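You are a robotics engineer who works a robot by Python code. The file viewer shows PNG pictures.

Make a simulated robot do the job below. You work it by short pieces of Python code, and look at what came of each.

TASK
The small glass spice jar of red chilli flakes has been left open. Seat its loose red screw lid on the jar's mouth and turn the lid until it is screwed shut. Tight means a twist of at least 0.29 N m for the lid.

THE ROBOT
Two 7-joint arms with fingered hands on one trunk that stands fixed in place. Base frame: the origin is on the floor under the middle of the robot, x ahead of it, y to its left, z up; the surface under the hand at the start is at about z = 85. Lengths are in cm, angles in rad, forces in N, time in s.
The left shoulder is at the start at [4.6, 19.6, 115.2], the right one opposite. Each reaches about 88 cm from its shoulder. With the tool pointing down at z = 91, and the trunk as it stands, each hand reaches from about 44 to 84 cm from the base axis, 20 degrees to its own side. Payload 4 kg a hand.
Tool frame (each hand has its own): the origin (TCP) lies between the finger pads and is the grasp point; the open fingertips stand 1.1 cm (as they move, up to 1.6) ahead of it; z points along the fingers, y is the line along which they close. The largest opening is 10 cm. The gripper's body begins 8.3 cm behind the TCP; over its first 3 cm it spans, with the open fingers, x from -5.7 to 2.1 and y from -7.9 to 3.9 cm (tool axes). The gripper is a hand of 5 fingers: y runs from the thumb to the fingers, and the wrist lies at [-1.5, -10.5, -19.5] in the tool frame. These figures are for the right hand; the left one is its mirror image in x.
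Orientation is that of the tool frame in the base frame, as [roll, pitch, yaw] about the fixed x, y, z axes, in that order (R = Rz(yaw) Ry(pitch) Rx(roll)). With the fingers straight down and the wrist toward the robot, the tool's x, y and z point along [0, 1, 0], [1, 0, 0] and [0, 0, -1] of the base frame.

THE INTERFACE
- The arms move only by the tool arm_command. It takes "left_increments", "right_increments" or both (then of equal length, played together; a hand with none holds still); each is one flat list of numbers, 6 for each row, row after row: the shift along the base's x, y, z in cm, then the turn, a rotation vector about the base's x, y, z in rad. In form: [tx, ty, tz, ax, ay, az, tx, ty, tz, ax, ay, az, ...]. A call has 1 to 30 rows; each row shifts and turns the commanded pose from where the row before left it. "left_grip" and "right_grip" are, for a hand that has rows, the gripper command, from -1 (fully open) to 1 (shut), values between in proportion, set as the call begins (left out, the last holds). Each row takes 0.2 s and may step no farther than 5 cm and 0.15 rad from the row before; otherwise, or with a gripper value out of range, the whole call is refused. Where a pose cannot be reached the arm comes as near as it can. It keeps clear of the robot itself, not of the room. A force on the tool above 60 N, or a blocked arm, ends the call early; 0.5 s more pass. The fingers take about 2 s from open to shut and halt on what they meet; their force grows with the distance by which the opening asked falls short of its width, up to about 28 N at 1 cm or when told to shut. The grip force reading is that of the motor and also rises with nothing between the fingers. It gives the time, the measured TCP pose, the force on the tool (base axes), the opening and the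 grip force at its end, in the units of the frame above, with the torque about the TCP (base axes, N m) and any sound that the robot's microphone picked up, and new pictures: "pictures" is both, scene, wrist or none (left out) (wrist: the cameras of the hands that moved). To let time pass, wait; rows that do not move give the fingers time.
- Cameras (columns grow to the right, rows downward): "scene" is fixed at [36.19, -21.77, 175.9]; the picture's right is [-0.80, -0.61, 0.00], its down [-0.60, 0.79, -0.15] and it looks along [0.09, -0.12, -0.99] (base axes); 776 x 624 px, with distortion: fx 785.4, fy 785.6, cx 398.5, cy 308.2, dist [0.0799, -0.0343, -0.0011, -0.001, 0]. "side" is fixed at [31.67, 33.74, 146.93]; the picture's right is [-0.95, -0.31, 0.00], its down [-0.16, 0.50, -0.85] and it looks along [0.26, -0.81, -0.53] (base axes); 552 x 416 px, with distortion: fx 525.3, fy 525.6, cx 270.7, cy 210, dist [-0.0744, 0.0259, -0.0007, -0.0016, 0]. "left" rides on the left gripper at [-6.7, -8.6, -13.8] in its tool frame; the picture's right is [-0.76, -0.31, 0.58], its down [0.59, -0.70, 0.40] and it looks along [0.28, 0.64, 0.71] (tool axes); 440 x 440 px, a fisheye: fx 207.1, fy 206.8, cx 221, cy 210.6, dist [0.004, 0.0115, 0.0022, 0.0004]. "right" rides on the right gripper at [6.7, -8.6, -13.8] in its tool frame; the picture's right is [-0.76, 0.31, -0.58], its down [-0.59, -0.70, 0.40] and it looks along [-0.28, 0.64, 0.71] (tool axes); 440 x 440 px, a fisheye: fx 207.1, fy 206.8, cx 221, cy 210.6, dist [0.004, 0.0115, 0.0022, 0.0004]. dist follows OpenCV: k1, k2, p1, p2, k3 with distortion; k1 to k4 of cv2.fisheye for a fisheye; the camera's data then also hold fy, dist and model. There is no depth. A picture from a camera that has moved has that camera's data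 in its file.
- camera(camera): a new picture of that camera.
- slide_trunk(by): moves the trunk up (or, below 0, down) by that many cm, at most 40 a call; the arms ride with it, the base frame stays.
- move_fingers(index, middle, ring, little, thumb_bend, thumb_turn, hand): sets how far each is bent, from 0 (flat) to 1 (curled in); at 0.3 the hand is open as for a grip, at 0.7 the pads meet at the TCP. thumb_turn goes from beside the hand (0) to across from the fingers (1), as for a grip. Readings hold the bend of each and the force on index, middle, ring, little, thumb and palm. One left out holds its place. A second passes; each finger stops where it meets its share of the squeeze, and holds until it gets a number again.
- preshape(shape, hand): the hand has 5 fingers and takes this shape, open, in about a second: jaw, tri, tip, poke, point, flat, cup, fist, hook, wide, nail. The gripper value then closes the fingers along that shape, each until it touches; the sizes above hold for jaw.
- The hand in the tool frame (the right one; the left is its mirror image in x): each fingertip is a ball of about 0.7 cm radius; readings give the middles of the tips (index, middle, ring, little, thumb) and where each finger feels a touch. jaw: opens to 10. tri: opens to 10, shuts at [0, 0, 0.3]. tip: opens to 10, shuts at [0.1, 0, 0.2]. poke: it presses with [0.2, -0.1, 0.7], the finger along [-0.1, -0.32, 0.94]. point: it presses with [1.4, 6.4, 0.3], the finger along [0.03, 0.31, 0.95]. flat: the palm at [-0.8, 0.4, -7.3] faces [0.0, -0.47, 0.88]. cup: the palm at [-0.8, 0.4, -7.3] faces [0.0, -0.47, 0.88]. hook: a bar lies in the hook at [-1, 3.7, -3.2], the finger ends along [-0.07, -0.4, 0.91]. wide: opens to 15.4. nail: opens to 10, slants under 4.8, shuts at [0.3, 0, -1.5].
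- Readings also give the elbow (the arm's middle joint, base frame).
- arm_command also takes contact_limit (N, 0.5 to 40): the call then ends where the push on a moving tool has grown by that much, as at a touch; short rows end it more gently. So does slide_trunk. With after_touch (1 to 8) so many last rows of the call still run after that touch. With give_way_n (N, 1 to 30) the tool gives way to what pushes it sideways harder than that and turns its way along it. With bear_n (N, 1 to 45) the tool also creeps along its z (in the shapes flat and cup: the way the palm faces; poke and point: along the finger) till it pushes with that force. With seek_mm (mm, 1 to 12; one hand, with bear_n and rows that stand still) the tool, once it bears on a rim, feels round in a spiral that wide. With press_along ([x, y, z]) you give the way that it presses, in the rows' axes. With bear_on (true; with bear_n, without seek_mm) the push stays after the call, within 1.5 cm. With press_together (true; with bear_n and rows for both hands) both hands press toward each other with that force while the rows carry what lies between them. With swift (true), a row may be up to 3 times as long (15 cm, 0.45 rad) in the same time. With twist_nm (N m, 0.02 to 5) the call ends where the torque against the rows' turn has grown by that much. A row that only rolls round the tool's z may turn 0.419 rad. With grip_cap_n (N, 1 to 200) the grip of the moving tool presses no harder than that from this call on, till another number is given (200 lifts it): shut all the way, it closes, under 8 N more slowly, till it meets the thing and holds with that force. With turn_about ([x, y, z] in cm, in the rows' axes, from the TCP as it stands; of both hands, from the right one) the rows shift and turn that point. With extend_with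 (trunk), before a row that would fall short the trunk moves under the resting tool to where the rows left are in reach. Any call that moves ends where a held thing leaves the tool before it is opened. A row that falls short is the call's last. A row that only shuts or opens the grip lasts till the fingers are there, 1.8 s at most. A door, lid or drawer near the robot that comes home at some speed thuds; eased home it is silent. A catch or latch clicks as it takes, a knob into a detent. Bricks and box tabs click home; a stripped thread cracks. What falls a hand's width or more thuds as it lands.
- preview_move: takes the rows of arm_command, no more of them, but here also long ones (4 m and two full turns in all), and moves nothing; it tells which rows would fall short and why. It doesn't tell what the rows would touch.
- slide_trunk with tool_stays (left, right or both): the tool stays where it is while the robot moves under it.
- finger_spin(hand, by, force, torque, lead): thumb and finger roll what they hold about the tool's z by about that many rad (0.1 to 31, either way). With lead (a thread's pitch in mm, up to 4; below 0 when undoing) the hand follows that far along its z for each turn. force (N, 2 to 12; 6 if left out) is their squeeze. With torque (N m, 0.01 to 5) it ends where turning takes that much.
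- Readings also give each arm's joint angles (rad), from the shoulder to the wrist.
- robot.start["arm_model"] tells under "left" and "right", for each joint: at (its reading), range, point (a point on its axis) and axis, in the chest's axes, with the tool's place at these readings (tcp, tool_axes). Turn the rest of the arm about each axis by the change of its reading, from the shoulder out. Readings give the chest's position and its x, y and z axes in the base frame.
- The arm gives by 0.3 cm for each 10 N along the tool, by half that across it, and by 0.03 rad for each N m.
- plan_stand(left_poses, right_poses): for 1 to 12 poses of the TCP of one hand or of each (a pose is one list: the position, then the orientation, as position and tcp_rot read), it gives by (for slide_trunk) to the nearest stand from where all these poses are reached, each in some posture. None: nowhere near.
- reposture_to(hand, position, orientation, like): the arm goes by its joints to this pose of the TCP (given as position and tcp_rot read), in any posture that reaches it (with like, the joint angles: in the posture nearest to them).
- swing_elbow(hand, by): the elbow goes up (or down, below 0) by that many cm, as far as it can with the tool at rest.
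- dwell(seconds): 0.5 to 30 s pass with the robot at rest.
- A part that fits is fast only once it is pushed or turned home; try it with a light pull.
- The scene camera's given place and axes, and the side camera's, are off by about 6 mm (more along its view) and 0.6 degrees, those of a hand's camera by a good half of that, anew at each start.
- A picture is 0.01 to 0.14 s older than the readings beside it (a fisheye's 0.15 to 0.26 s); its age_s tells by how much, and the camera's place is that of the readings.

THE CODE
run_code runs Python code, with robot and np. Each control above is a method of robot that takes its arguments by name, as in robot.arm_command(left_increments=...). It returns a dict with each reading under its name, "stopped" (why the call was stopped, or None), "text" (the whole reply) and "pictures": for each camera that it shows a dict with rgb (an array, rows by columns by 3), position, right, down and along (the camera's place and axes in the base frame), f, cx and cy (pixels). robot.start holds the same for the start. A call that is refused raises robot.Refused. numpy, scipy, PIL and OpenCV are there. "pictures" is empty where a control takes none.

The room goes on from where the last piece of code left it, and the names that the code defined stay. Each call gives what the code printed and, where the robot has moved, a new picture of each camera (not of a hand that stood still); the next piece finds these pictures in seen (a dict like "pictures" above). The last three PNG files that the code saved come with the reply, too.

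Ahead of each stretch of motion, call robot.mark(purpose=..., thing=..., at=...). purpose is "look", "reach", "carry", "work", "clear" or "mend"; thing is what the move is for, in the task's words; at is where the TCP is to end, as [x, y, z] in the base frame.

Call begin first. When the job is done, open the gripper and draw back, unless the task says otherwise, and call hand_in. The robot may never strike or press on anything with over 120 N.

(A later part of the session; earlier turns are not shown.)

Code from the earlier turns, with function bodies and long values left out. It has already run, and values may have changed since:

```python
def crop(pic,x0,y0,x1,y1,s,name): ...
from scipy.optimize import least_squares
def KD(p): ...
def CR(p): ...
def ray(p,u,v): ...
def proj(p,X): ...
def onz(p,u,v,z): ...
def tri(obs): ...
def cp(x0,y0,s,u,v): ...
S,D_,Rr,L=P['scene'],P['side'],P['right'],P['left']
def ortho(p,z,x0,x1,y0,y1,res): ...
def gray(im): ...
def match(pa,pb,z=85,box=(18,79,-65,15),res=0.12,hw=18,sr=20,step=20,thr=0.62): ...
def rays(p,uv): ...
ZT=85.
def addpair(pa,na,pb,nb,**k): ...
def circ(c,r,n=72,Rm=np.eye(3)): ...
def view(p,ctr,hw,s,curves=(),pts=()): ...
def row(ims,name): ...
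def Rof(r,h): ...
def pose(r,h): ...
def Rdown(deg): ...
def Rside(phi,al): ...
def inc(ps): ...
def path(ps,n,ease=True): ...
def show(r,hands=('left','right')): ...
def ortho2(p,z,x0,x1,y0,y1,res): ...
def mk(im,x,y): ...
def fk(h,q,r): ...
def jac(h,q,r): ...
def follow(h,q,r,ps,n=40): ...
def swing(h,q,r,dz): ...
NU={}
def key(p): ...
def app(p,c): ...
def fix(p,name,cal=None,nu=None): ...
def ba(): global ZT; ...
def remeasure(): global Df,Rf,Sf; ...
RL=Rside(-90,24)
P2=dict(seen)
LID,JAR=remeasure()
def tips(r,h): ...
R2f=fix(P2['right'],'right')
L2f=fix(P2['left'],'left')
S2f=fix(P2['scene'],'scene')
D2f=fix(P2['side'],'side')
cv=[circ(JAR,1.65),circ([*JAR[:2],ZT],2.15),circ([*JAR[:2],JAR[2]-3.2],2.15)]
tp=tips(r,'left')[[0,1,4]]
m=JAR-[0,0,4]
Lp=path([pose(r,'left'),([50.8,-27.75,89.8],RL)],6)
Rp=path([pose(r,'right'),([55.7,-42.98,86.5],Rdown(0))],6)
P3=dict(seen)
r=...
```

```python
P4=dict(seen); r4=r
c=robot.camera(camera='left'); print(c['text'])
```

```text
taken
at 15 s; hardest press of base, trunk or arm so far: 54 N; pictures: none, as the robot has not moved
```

```python
L4=c['pictures']['left']
addpair(S,'scene',P3['right'],'right',sr=8,box=(38,76,-60,-20))
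addpair(S,'scene',P4['right'],'right',sr=8,box=(38,76,-60,-20))
addpair(S,'scene',L4,'left',sr=8,box=(34,76,-60,-10))
ba()
LID,JAR=remeasure()
R4f=fix(P4['right'],'right');L4f=fix(L4,'left');S4f=fix(P4['scene'],'scene');D4f=fix(P4['side'],'side')
Lc=np.array([55.24,-42.93,ZT+1.72])
cv=[circ(Lc,1.87),circ([*Lc[:2],ZT],1.87)]
tp=tips(r,'right')[[0,1,4]]
row([view(R4f,Lc,41,8,cv,tp),view(L4f,Lc,24,11,cv,tp),view(D4f,Lc,24,11,cv,tp)],'a.png')
Jc=JAR+[-0.25,0.05,0]
cv=[circ(Jc,1.65),circ([*Jc[:2],ZT],2.15),circ([*Jc[:2],Jc[2]-3.2],2.15)]
m=Jc-[0,0,4]
row([view(S4f,m,35,8,cv),view(L4f,m,60,6,cv),view(R4f,m,85,4,cv)],'b.png')
ps=[pose(r,'right'),([55.6,-42.9,97],Rdown(10)),([52,-33,99.5],Rdown(90)),([50.5,-27.9,98],Rdown(150))]+[([50.5,-27.9,95.5],Rdown(a)) for a in range(150,-121,-30)]
for q,(p,Rm) in zip(follow('right',r['right_joint angles'],r,ps,10),ps[1:]):
    pts=fk('right',q,r)[2]; print(q.round(2),pts[3].round(0),pts[5].round(0))
```

```text
scene right 68 [-0.06 -0.03  0.97] [0.05 0.03]
scene right 69 [ 0.04 -0.08  0.97] [0.03 0.04]
scene left 51 [0.08 0.02 0.9 ] [0.05 0.06]
scene [-0.93  0.25  0.45] [-0.2  -0.27  0.38] sd [0.15 0.14 0.11]
side [-0.12  0.15  0.6 ] [-0.22 -0.01 -0.01] sd [0.17 0.07 0.13]
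right [ 0.15  0.1  -0.56] [0.19 0.04 0.02] sd [0.08 0.12 0.12]
left [0.37 0.06 0.22] [0.23 0.27 0.03] sd [0.08 0.12 0.12]
nu [[0.1, -0.03, 0.06, -0.03, 0.08, -0.06], [-0.0, -0.02, 0.03, 0.03, 0.08, 0.16], [0.03, 0.17, -0.12, -0.04, -0.05, 0.01], [-0.0, 0.0, -0.01, -0.0, 0.08, -0.02], [0.0, 0.01, -0.01, 0.05, 0.03, -0.09], [-0.04, -0.09, -0.0, 0.04, -0.06, 0.03], [-0.0, -0.02, 0.04, -0.02, -0.11, 0.02], [-0.0, -0.05, 0.07, 0.03, 0.02, -0.05], [-0.08, 0.01, -0.03, 0.02, 0.02, 0.08], [0.02, 0.03, -0.05, -0.02, -0.04, -0.07]]
ZT 85.32 0.08 resid [0.005, 0.011, 0.007, 0.007, 0.008, 0.014, 0.006, 0.01, 0.006, 0.006, 0.016]
lid (array([ 55.6 , -42.9 ,  87.02]), [0.04, 0.06, 0.09]) jar (array([ 50.68, -27.94,  95.16]), [0.03, 0.11, 0.14])
a.png [(175, 209, 8), (261, 213, 11), (253, 229, 11)]
b.png [(305, 260, 8), (167, 184, 6), (-68, 54, 4)]
[-0.52  1.99  0.34  1.67  1.83 -0.6   0.11] [ 15. -51. 126.] [ 45. -46. 116.]
[-0.95  2.11  0.86  1.39  2.53 -1.29 -1.49] [ 22. -48. 124.] [ 54. -44. 119.]
[-1.11  2.41  0.96  1.24  2.45 -1.76 -2.25] [ 30. -41. 124.] [ 60. -32. 117.]
[-1.15  2.41  0.96  1.25  2.44 -1.71 -2.27] [ 31. -41. 122.] [ 60. -32. 115.]
[-1.1   2.26  0.92  1.36  2.53 -1.45 -1.86] [ 27. -44. 123.] [ 57. -36. 115.]
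[-0.98  2.11  0.84  1.57  2.5  -1.11 -1.41] [ 23. -48. 123.] [ 52. -38. 115.]
[-0.78  2.01  0.65  1.8   2.27 -0.75 -0.81] [ 19. -50. 124.] [ 47. -38. 115.]
[-0.46  2.2   0.22  2.02  1.83 -0.35  0.14] [ 18. -47. 131.] [ 42. -34. 115.]
[-0.46  2.31  0.22  2.15  1.07 -0.56  1.41] [ 19. -44. 134.] [ 40. -29. 115.]
[-0.56  2.42  0.37  2.17  1.13 -0.94  1.94] [ 23. -42. 135.] [ 41. -24. 115.]
[-0.66  2.57  0.46  2.05  1.41 -1.19  2.3 ] [ 27. -37. 135.] [ 44. -20. 115.]
[-0.75  2.68  0.51  1.85  1.74 -1.38  2.57] [ 30. -34. 134.] [ 49. -17. 115.]
[-0.84  2.73  0.52  1.62  2.04 -1.53  2.82] [ 32. -32. 132.] [ 54. -18. 115.]
at 15 s; hardest press of base, trunk or arm so far: 54 N; pictures: a.png, b.png
```

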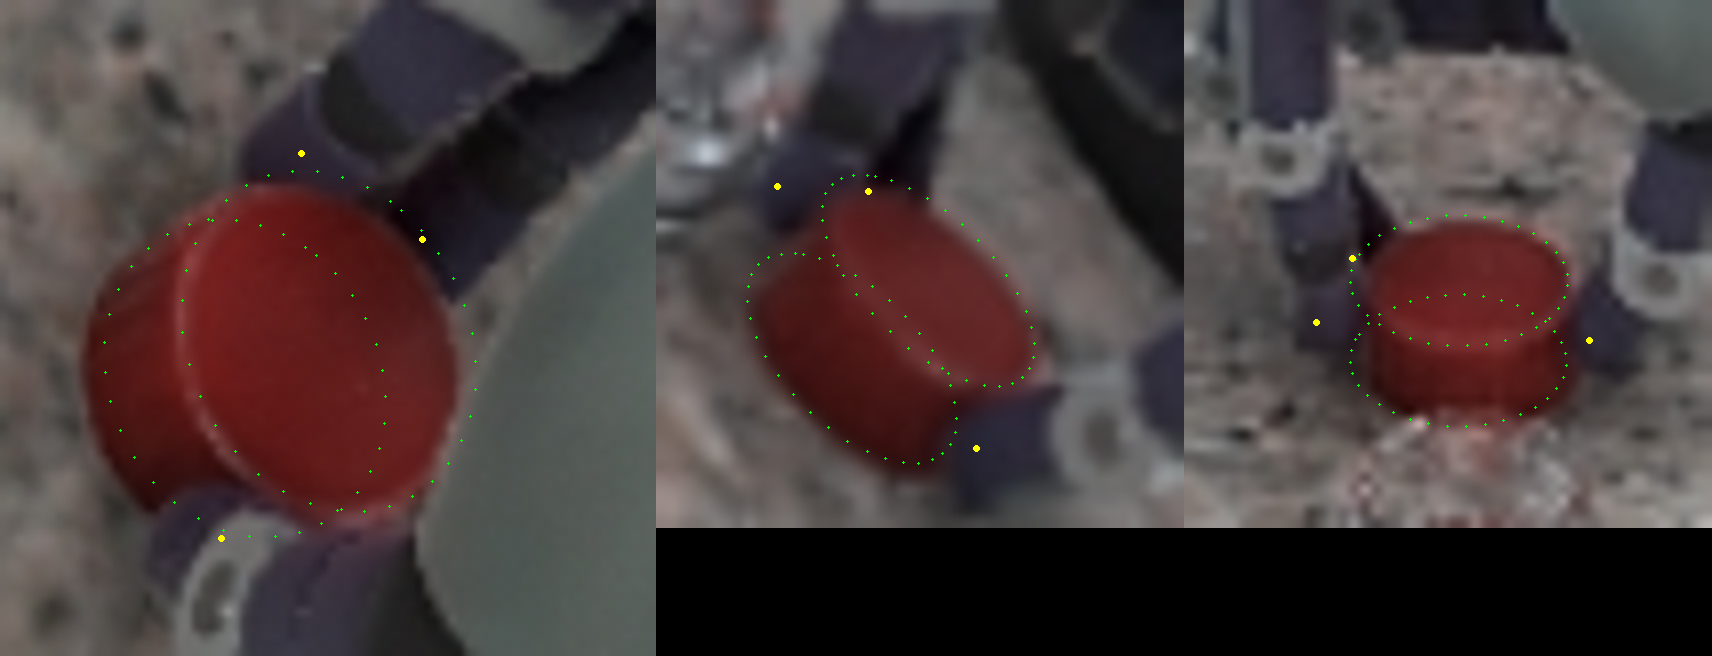

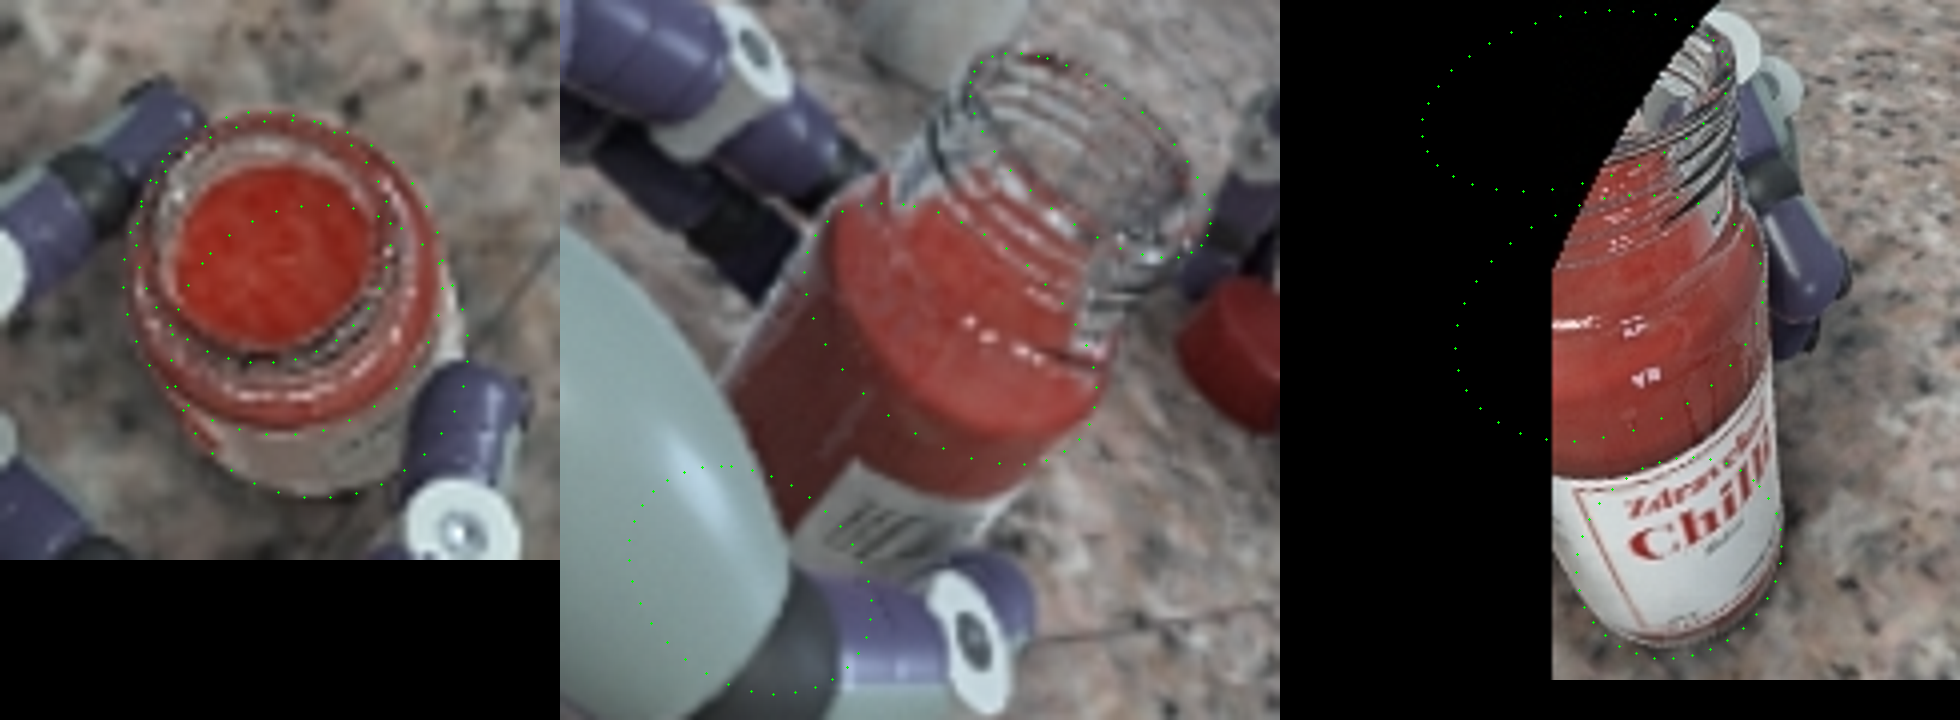

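```python
LT=np.array([0.03,-0.40,0.0])
def tcp_for(xy,z,deg): return np.r_[np.array(xy)[:2],z]-Rdown(deg).apply(LT)
Y0=135
tg=tcp_for([50.6,-27.98],97.7,Y0)
robot.mark(purpose='carry',thing='red screw lid',at=tg.round(2).tolist())
Rp=path([pose(r,'right'),([55.6,-42.8,91.5],Rdown(8)),([54.2,-39,98.5],Rdown(50)),([51.5,-31,100.0],Rdown(105)),(tg,Rdown(Y0))],23)
a=np.array(Rp).reshape(-1,6); print(np.linalg.norm(a[:,3:],axis=1).max(),(np.cumsum(a[:,:3],0)+r['right_position']).round(1).tolist())
r=robot.arm_command(right_increments=Rp)
show(r)
```

```text
0.13610319060341206 [[55.6, -42.9, 88.2], [55.6, -42.9, 90.2], [55.6, -42.7, 92.4], [55.5, -42.5, 94.4], [55.4, -42.2, 96.1], [55.2, -41.7, 97.3], [54.9, -41.0, 98.0], [54.6, -40.2, 98.3], [54.3, -39.3, 98.5], [53.9, -38.2, 98.7], [53.5, -37.1, 99.0], [53.1, -35.9, 99.3], [52.7, -34.7, 99.7], [52.4, -33.6, 100.0], [52.0, -32.5, 100.1], [51.7, -31.5, 100.1], [51.4, -30.7, 99.9], [51.1, -29.9, 99.5], [50.9, -29.3, 99.1], [50.7, -28.7, 98.7], [50.6, -28.3, 98.3], [50.4, -27.9, 98.0], [50.3, -27.7, 97.7]]
t 19.9 stopped: None
left | position=[50.82, -27.78, 89.85] | tcp_rot=[-3.137, 1.155, 1.57] | contact_force=[1.2, -1.1, 0.6] | moment=[0.0, -0.04, -0.03] | grip_width=3.01 | grasp_force=27.6 | shape=tri | bend=[0.56, 0.56, 1.0, 1.0, 0.55, 1.0] | finger forces=[15.9, 10.8, 0.0, 0.1, 25.5, 0.0] | fingertips=[[-0.74, 2.23, 0.48], [0.88, 2.46, 0.31], [2.3, -1.93, -5.59], [3.18, -1.73, -6.33], [-0.08, -2.56, 0.32]] | touch=[[-0.74, 1.96, -0.23], [0.94, 2.02, 0.43], None, None, [0.01, -2.24, 0.23]] | joint angles=[1.182, 0.157, -1.581, 1.634, 0.009, -0.654, 2.52] | elbow=[35.09, 21.81, 99.49]
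right | position=[50.23, -27.7, 97.8] | tcp_rot=[-3.137, -0.001, -2.356] | contact_force=[0.6, 0.8, 0.3] | moment=[0.01, -0.02, 0.02] | grip_width=2.66 | grasp_force=19.5 | shape=tri | bend=[0.61, 0.61, 1.0, 1.0, 0.55, 1.0] | finger forces=[10.0, 10.5, 0.0, 0.0, 19.7, 0.0] | fingertips=[[0.82, 1.83, 0.38], [-1.02, 1.79, 0.41], [-2.32, -1.87, -5.57], [-3.18, -1.7, -6.15], [-0.06, -2.71, 0.32]] | touch=[[0.77, 1.53, 0.29], [-0.78, 1.41, 0.27], None, None, [-0.08, -2.31, 0.14]] | joint angles=[-1.093, 2.334, 0.963, 1.307, 2.499, -1.625, -2.026] | elbow=[28.76, -42.56, 123.56]
right joints allow a turn about the tool's z of [1.92, -1.222]
chest position [2.58, 0.0, 115.37]
hardest press of base, trunk or arm so far 54 N
stops so far 1
at 20 s; hardest press of base, trunk or arm so far: 54 N; pictures: scene, right, left, side
```

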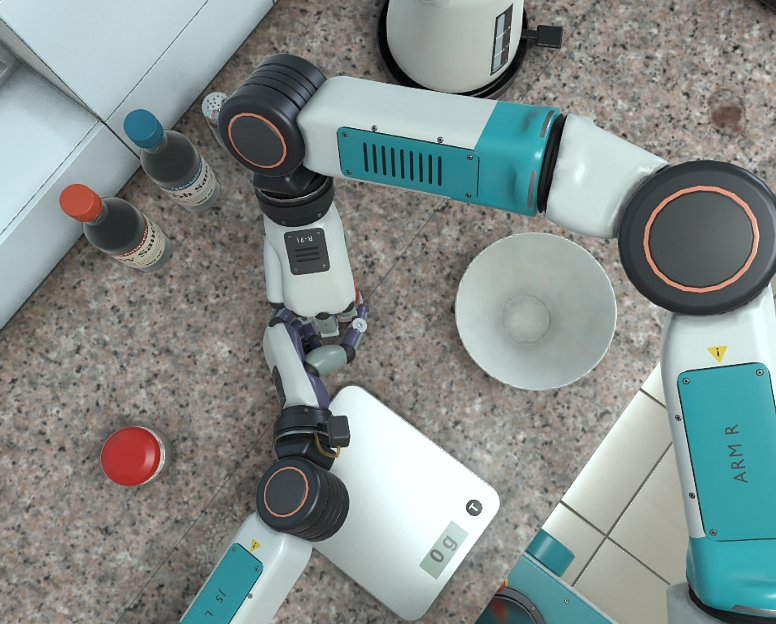

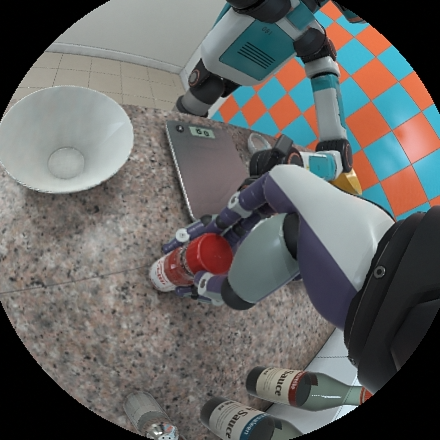

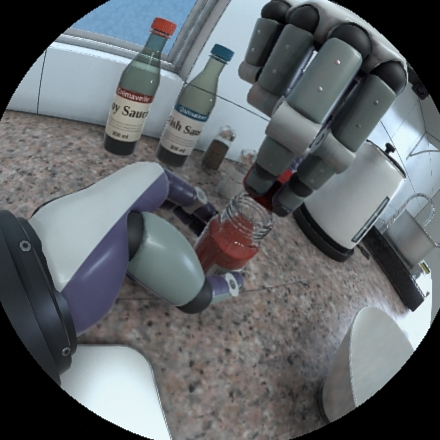

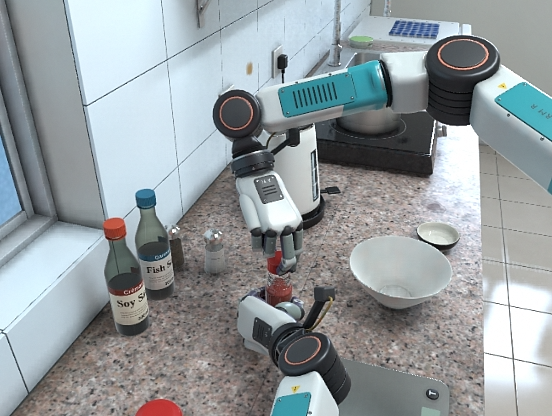

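```python
P5=dict(seen); r5=r
addpair(S,'scene',P5['right'],'right',sr=8,box=(25,74,-55,-15))
ba()
R5f=fix(P5['right'],'right');L5f=fix(P5['left'],'left');S5f=fix(P5['scene'],'scene');D5f=fix(P5['side'],'side')
p,Rm=pose(r,'right')
Lc=p+Rm.apply(LT)+[0,0,0.42]; print(Lc)
Jc=np.array([50.55,-27.95,ZT+9.85])
cv=[circ(Lc,1.87),circ(Lc-[0,0,1.72],1.87),circ(Jc,1.65),circ([*Jc[:2],ZT],2.15),circ([*Jc[:2],Jc[2]-3.2],2.15)]
m=Jc-[0,0,2]
row([view(R5f,m,62,7,cv),view(L5f,Jc,62,7,cv)],'a.png')
row([view(R5f,m,62,7),view(L5f,Jc,62,7)],'b.png')
row([view(D5f,Jc-[0,0,1],40,10,cv),view(D5f,Jc-[0,0,1],40,10)],'c.png')
```

```text
scene right 80 [ 0.44 -0.53  0.97] [0.11 0.12]
scene [-1.14  0.08  0.48] [-0.13 -0.28  0.34] sd [0.08 0.1  0.11]
side [-0.37  0.09  0.73] [-0.2  -0.05 -0.02] sd [0.1  0.06 0.12]
right [ 0.33 -0.08 -0.3 ] [0.15 0.12 0.05] sd [0.04 0.04 0.05]
left [ 0.33 -0.16  0.47] [ 0.26  0.25 -0.  ] sd [0.05 0.06 0.05]
nu [[0.09, -0.02, 0.05, 0.03, 0.01, -0.13], [0.0, -0.05, -0.02, 0.01, 0.08, 0.13], [0.02, 0.18, -0.12, 0.02, -0.12, -0.06], [-0.0, 0.01, -0.01, 0.0, 0.08, -0.01], [0.0, 0.01, 0.0, 0.05, 0.03, -0.08], [-0.05, -0.09, 0.01, 0.1, -0.12, -0.04], [-0.01, -0.01, 0.06, -0.01, -0.12, 0.03], [-0.02, -0.05, 0.09, 0.09, -0.05, -0.12], [-0.09, 0.01, -0.02, 0.07, -0.05, 0.02], [0.02, 0.03, -0.02, -0.02, -0.04, -0.06], [0.07, -0.03, -0.02, -0.29, 0.34, 0.34]]
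ZT 85.28 0.08 resid [0.005, 0.011, 0.007, 0.007, 0.009, 0.014, 0.006, 0.011, 0.006, 0.006, 0.016, 0.008]
[ 50.49168697 -28.00400073  98.22186705]
a.png [(125, 200, 7), (194, 149, 7)]
b.png [(125, 200, 7), (194, 149, 7)]
c.png [(240, 238, 10), (240, 238, 10)]
at 20 s; hardest press of base, trunk or arm so far: 54 N; pictures: a.png, b.png, c.png
```

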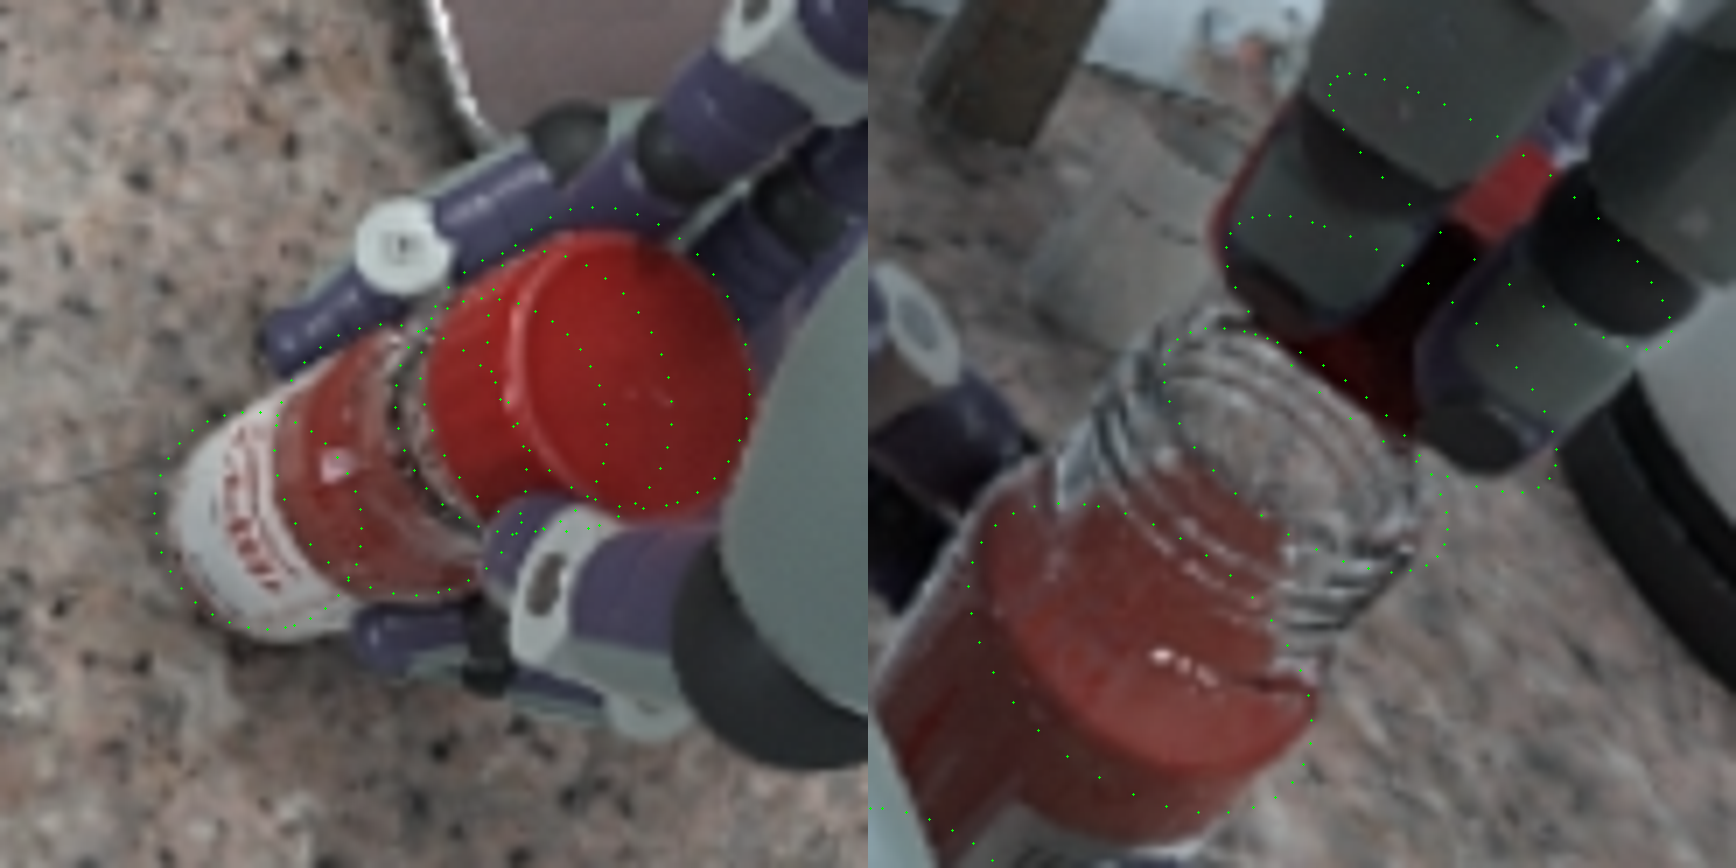

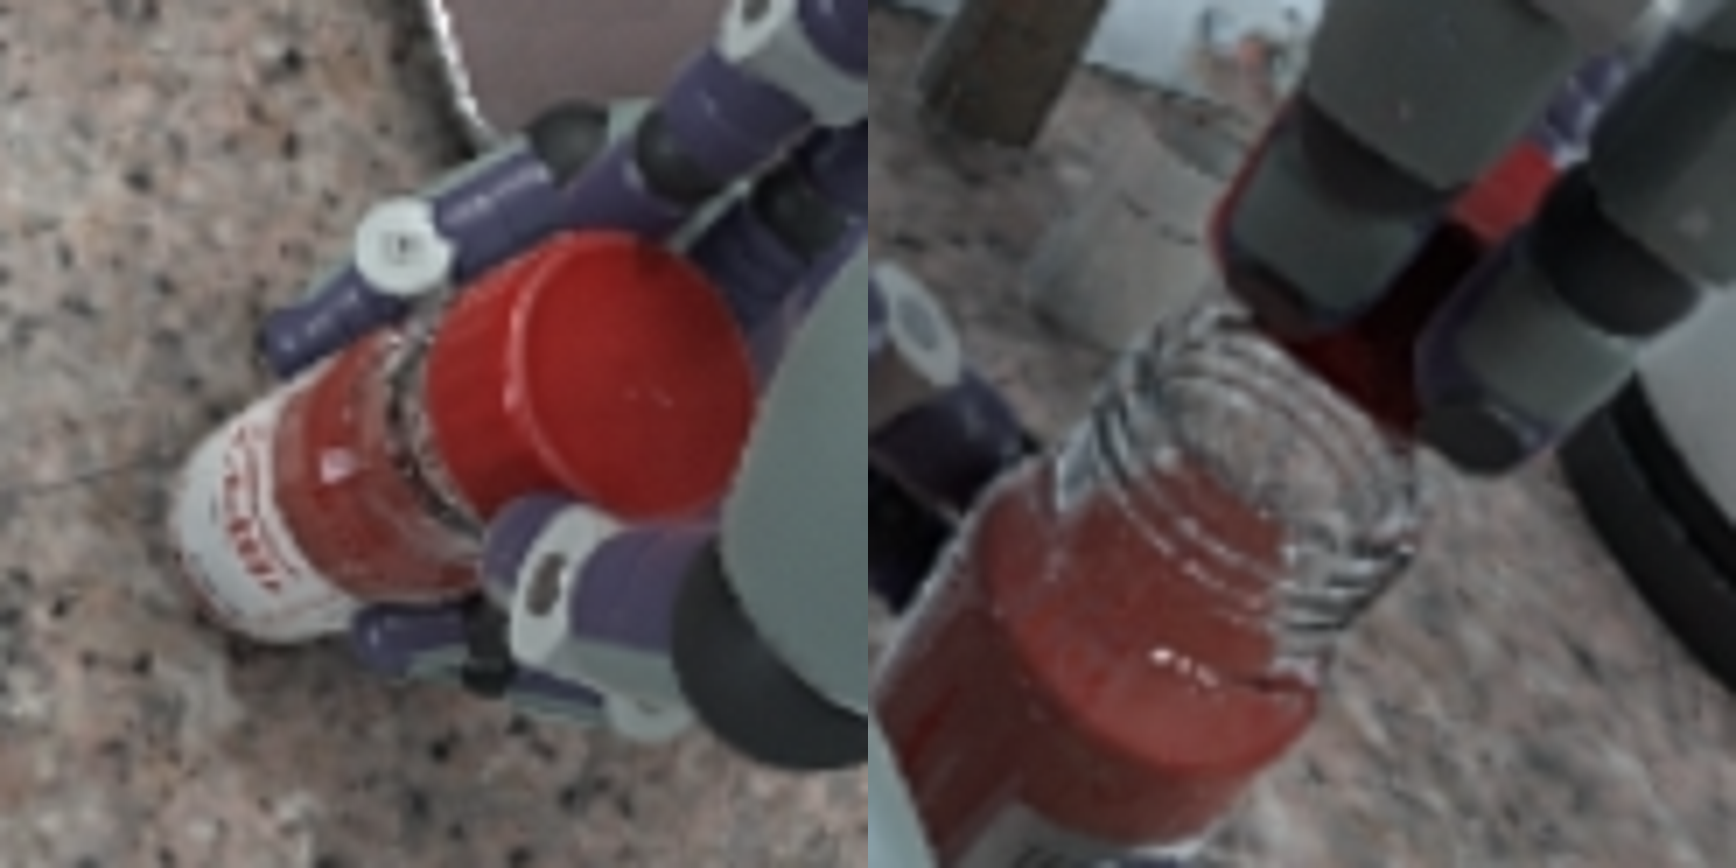

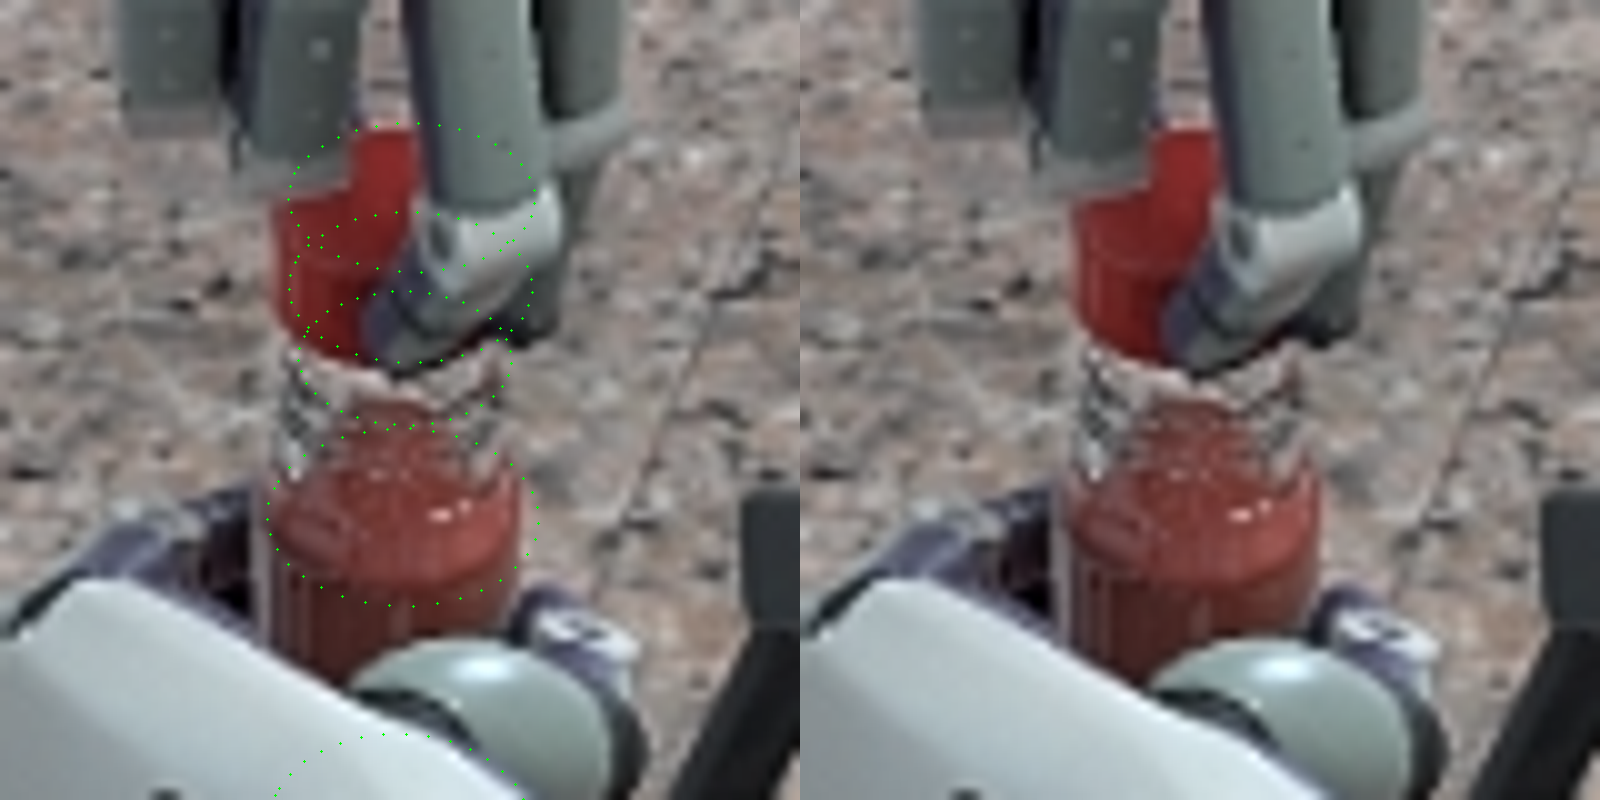

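```python
def sil(o,d,c,ax,rad,h0,h1,rr=0.1):
    t0=(c-o)@d; t=t0+np.linspace(-9,9,721); X=o+t[:,None]*d-c
    h=X@ax; rho=np.linalg.norm(X-h[:,None]*ax,axis=1)
    a=rho-rad+rr; b=np.abs(h-(h0+h1)/2)-(h1-h0)/2+rr
    return (np.minimum(np.maximum(a,b),0)+np.hypot(np.maximum(a,0),np.maximum(b,0))-rr).min()
def obs(p,o,pts,dx=0): return [ray(p,*cp(o[0],o[1],o[2],u-dx,v)) for u,v in pts]
oR,oL,oD=(125,200,7),(194,149,7),(240,238,10)
lid_o=obs(R5f,oR,[(600,231),(670,250),(720,297),(750,360),(752,420),(427,385),(432,345),(435,440),(460,490),(480,283),(530,248),(680,517)])+obs(L5f,oL,[(1205,235),(1240,165),(1290,100),(1555,455)],868)+obs(D5f,oD,[(272,220),(272,290),(385,130),(330,357)])
body_o=obs(R5f,oR,[(170,510),(190,580),(240,633),(280,642),(200,450),(270,396),(340,620)])+obs(L5f,oL,[(880,650),(940,550),(1322,715),(1290,768),(1230,830)],868)+obs(D5f,oD,[(252,520),(253,600),(521,520),(518,590)])
neck_o=obs(L5f,oL,[(1060,465),(1130,360),(1180,320),(1345,625),(1415,555),(1420,500),(1240,312),(1340,385)],868)+obs(D5f,oD,[(278,380),(280,440),(503,370),(500,430)])
def axv(a): v=np.array([a[0],a[1],1.]);return v/np.linalg.norm(v)
f=lambda x:np.r_[[sil(o,d,x[:3],axv(x[3:5]),x[5],0,x[6]) for o,d in lid_o],(x[5]-1.87)*1,(x[6]-1.72)*1]
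s=least_squares(f,[50.7,-28,96.5,0,0,1.87,1.72],diff_step=1e-4);print('lid bottom',s.x.round(3),s.fun.round(2)); lidfit=s.x
g=lambda x:np.r_[[sil(o,d,x[:3],axv(x[3:5]),x[5],-9.85,-2.3,0.3) for o,d in body_o],[sil(o,d,x[:3],axv(x[3:5]),x[6],-2.5,0) for o,d in neck_o]]
s=least_squares(g,[50.7,-28,95.1,0.001,0.001,2.15,1.7]);print('jar mouth',s.x.round(3),s.fun.round(2)); jarfit=s.x
s=least_squares(f,[50.7,-28,96.5,0.001,0.001,1.87,1.72]);print('lid bottom',s.x.round(3),s.fun.round(2)); lidfit=s.x
```

```text
lid bottom [ 5.0727e+01 -2.7939e+01  9.6363e+01 -2.4000e-02  8.0000e-03  1.9050e+00
  1.7280e+00] [-0.07 -0.01  0.02  0.04  0.   -0.01  0.    0.    0.02 -0.03 -0.01 -0.05
 -0.01  0.04 -0.    0.09  0.01 -0.01  0.01  0.01  0.03  0.01]
jar mouth [ 5.0719e+01 -2.7801e+01  9.5110e+01 -8.0000e-03 -7.0000e-03  2.1720e+00
  1.7010e+00] [ 0.01 -0.06  0.07  0.07 -0.06  0.02 -0.16  0.01  0.05  0.01  0.1   0.13
 -0.02 -0.04 -0.07 -0.07 -0.03 -0.02 -0.03 -0.05 -0.   -0.06  0.12 -0.04
  0.06  0.02  0.03  0.01]
lid bottom [ 5.0732e+01 -2.7942e+01  9.6363e+01 -2.6000e-02  9.0000e-03  1.9040e+00
  1.7320e+00] [-0.07 -0.01  0.02  0.03  0.   -0.01  0.    0.    0.02 -0.02 -0.01 -0.05
 -0.01  0.04 -0.    0.09  0.01 -0.01  0.01  0.01  0.03  0.01]
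at 20 s; hardest press of base, trunk or arm so far: 54 N; pictures: none, as the robot has not moved
```

```python
robot.mark(purpose='carry',thing='red screw lid',at=[50.25,-27.58,95.9])
rows=[0,0.06,-0.4,0,0,0, 0,0.06,-0.35,0,0,0, 0,0,-0.25,0,0,0]+[0,0,-0.15,0,0,0]*11
r=robot.arm_command(right_increments=rows,contact_limit=3)
show(r)
```

```text
t 21.8 stopped: stopped in row 7 (right hand): the force on the tool changed by as much as was asked; the commanded pose now lies on the row's line, as far along as the tool got
left | position=[50.8, -27.78, 89.83] | tcp_rot=[-3.139, 1.154, 1.567] | contact_force=[0.8, -0.4, 1.0] | moment=[0.04, 0.01, -0.02] | grip_width=3.0 | grasp_force=28.6 | shape=tri | bend=[0.56, 0.56, 1.0, 1.0, 0.55, 1.0] | finger forces=[15.8, 10.9, 0.0, 0.1, 25.5, 0.0] | fingertips=[[-0.74, 2.23, 0.48], [0.92, 2.34, 0.34], [2.3, -1.93, -5.59], [3.18, -1.73, -6.33], [-0.08, -2.56, 0.32]] | touch=[[-0.84, 1.98, -0.17], [0.95, 1.99, 0.46], None, None, [-0.03, -2.14, 0.18]] | joint angles=[1.182, 0.157, -1.581, 1.634, 0.009, -0.654, 2.52] | elbow=[35.09, 21.81, 99.49]
right | position=[50.45, -27.57, 96.55] | tcp_rot=[-3.137, -0.003, -2.358] | contact_force=[0.8, -0.2, -0.1] | moment=[0.01, 0.03, -0.01] | grip_width=2.41 | grasp_force=28.1 | shape=tri | bend=[0.61, 0.62, 1.0, 1.0, 0.55, 1.0] | finger forces=[15.6, 14.0, 0.0, 0.1, 28.2, 0.1] | fingertips=[[0.82, 1.83, 0.38], [-1.13, 1.69, 0.29], [-2.32, -1.87, -5.57], [-3.18, -1.7, -6.15], [0.02, -2.74, 0.28]] | touch=[[0.63, 1.5, 0.26], [-0.89, 1.38, 0.28], None, None, [0.1, -2.24, 0.23]] | joint angles=[-1.114, 2.335, 0.96, 1.311, 2.494, -1.604, -2.033] | elbow=[28.76, -42.66, 123.1]
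right joints allow a turn about the tool's z of [1.745, -1.222]
chest position [2.58, 0.0, 115.37]
hardest press of base, trunk or arm so far 54 N
stops so far 1
stopped in row 7 (right hand) the force on the tool changed by as much as was asked; the commanded pose now lies on the row's line, as far along as the tool got
at 22 s; hardest press of base, trunk or arm so far: 54 N; pictures: scene, right, side
```

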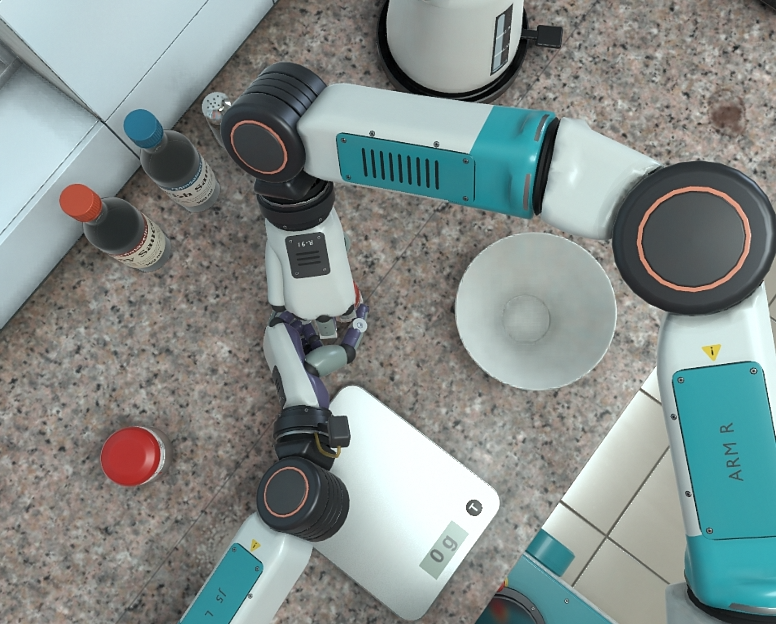

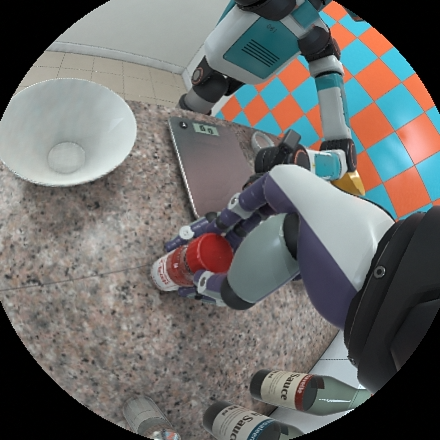

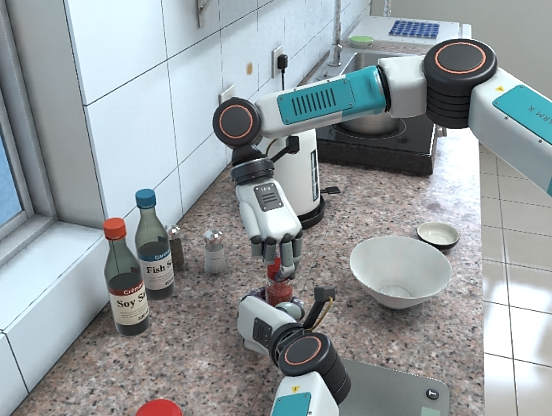

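```python
P6=dict(seen); r6=r
L6=robot.camera(camera='left')['pictures']['left']
addpair(S,'scene',P6['right'],'right',sr=8,box=(25,74,-55,-15))
ba()
R6f=fix(P6['right'],'right');L6f=fix(L6,'left');D6f=fix(P6['side'],'side')
NU[key(L6)]=NU.get(key(L6),NU[key(L4)]); L6f=fix(L6,'left')
Jc=jarfit[:3]; Lb=Jc.copy()
cv=[circ(Lb,1.9),circ(Lb+[0,0,1.73],1.9),circ([*Jc[:2],ZT],2.17),circ([*Jc[:2],Jc[2]-3.0],2.17)]
row([view(R6f,Jc-[0,0,1],55,8,cv),view(L6f,Jc,55,8,cv)],'a.png')
row([view(R6f,Jc-[0,0,1],55,8),view(L6f,Jc,55,8)],'b.png')
row([view(D6f,Jc,30,12,cv),view(D6f,Jc,30,12)],'c.png')
```

```text
scene right 74 [-0.04 -0.12  0.97] [0.03 0.04]
scene [-1.1   0.12  0.49] [-0.09 -0.3   0.34] sd [0.07 0.09 0.11]
side [-0.35  0.09  0.75] [-0.2  -0.05 -0.02] sd [0.1  0.06 0.12]
right [ 0.34 -0.07 -0.31] [0.17 0.14 0.04] sd [0.04 0.04 0.05]
left [ 0.35 -0.15  0.47] [ 0.27  0.25 -0.01] sd [0.05 0.06 0.05]
nu [[0.08, -0.01, 0.05, 0.02, -0.01, -0.12], [0.0, -0.05, -0.03, 0.02, 0.08, 0.12], [0.01, 0.18, -0.11, 0.01, -0.13, -0.05], [-0.0, 0.01, -0.0, 0.0, 0.08, -0.01], [0.0, 0.01, 0.0, 0.05, 0.03, -0.08], [-0.06, -0.09, 0.02, 0.08, -0.13, -0.03], [-0.01, -0.01, 0.06, -0.02, -0.12, 0.03], [-0.02, -0.05, 0.09, 0.07, -0.06, -0.11], [-0.09, 0.01, -0.01, 0.06, -0.05, 0.03], [0.02, 0.03, -0.02, -0.02, -0.04, -0.06], [0.05, -0.04, -0.02, -0.3, 0.32, 0.36], [0.05, -0.0, -0.03, 0.09, 0.07, -0.07]]
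ZT 85.28 0.08 resid [0.006, 0.012, 0.007, 0.007, 0.008, 0.013, 0.006, 0.011, 0.006, 0.006, 0.016, 0.008, 0.006]
a.png [(143, 205, 8), (198, 154, 8)]
b.png [(143, 205, 8), (198, 154, 8)]
c.png [(248, 243, 12), (248, 243, 12)]
at 22 s; hardest press of base, trunk or arm so far: 54 N; pictures: a.png, b.png, c.png
```

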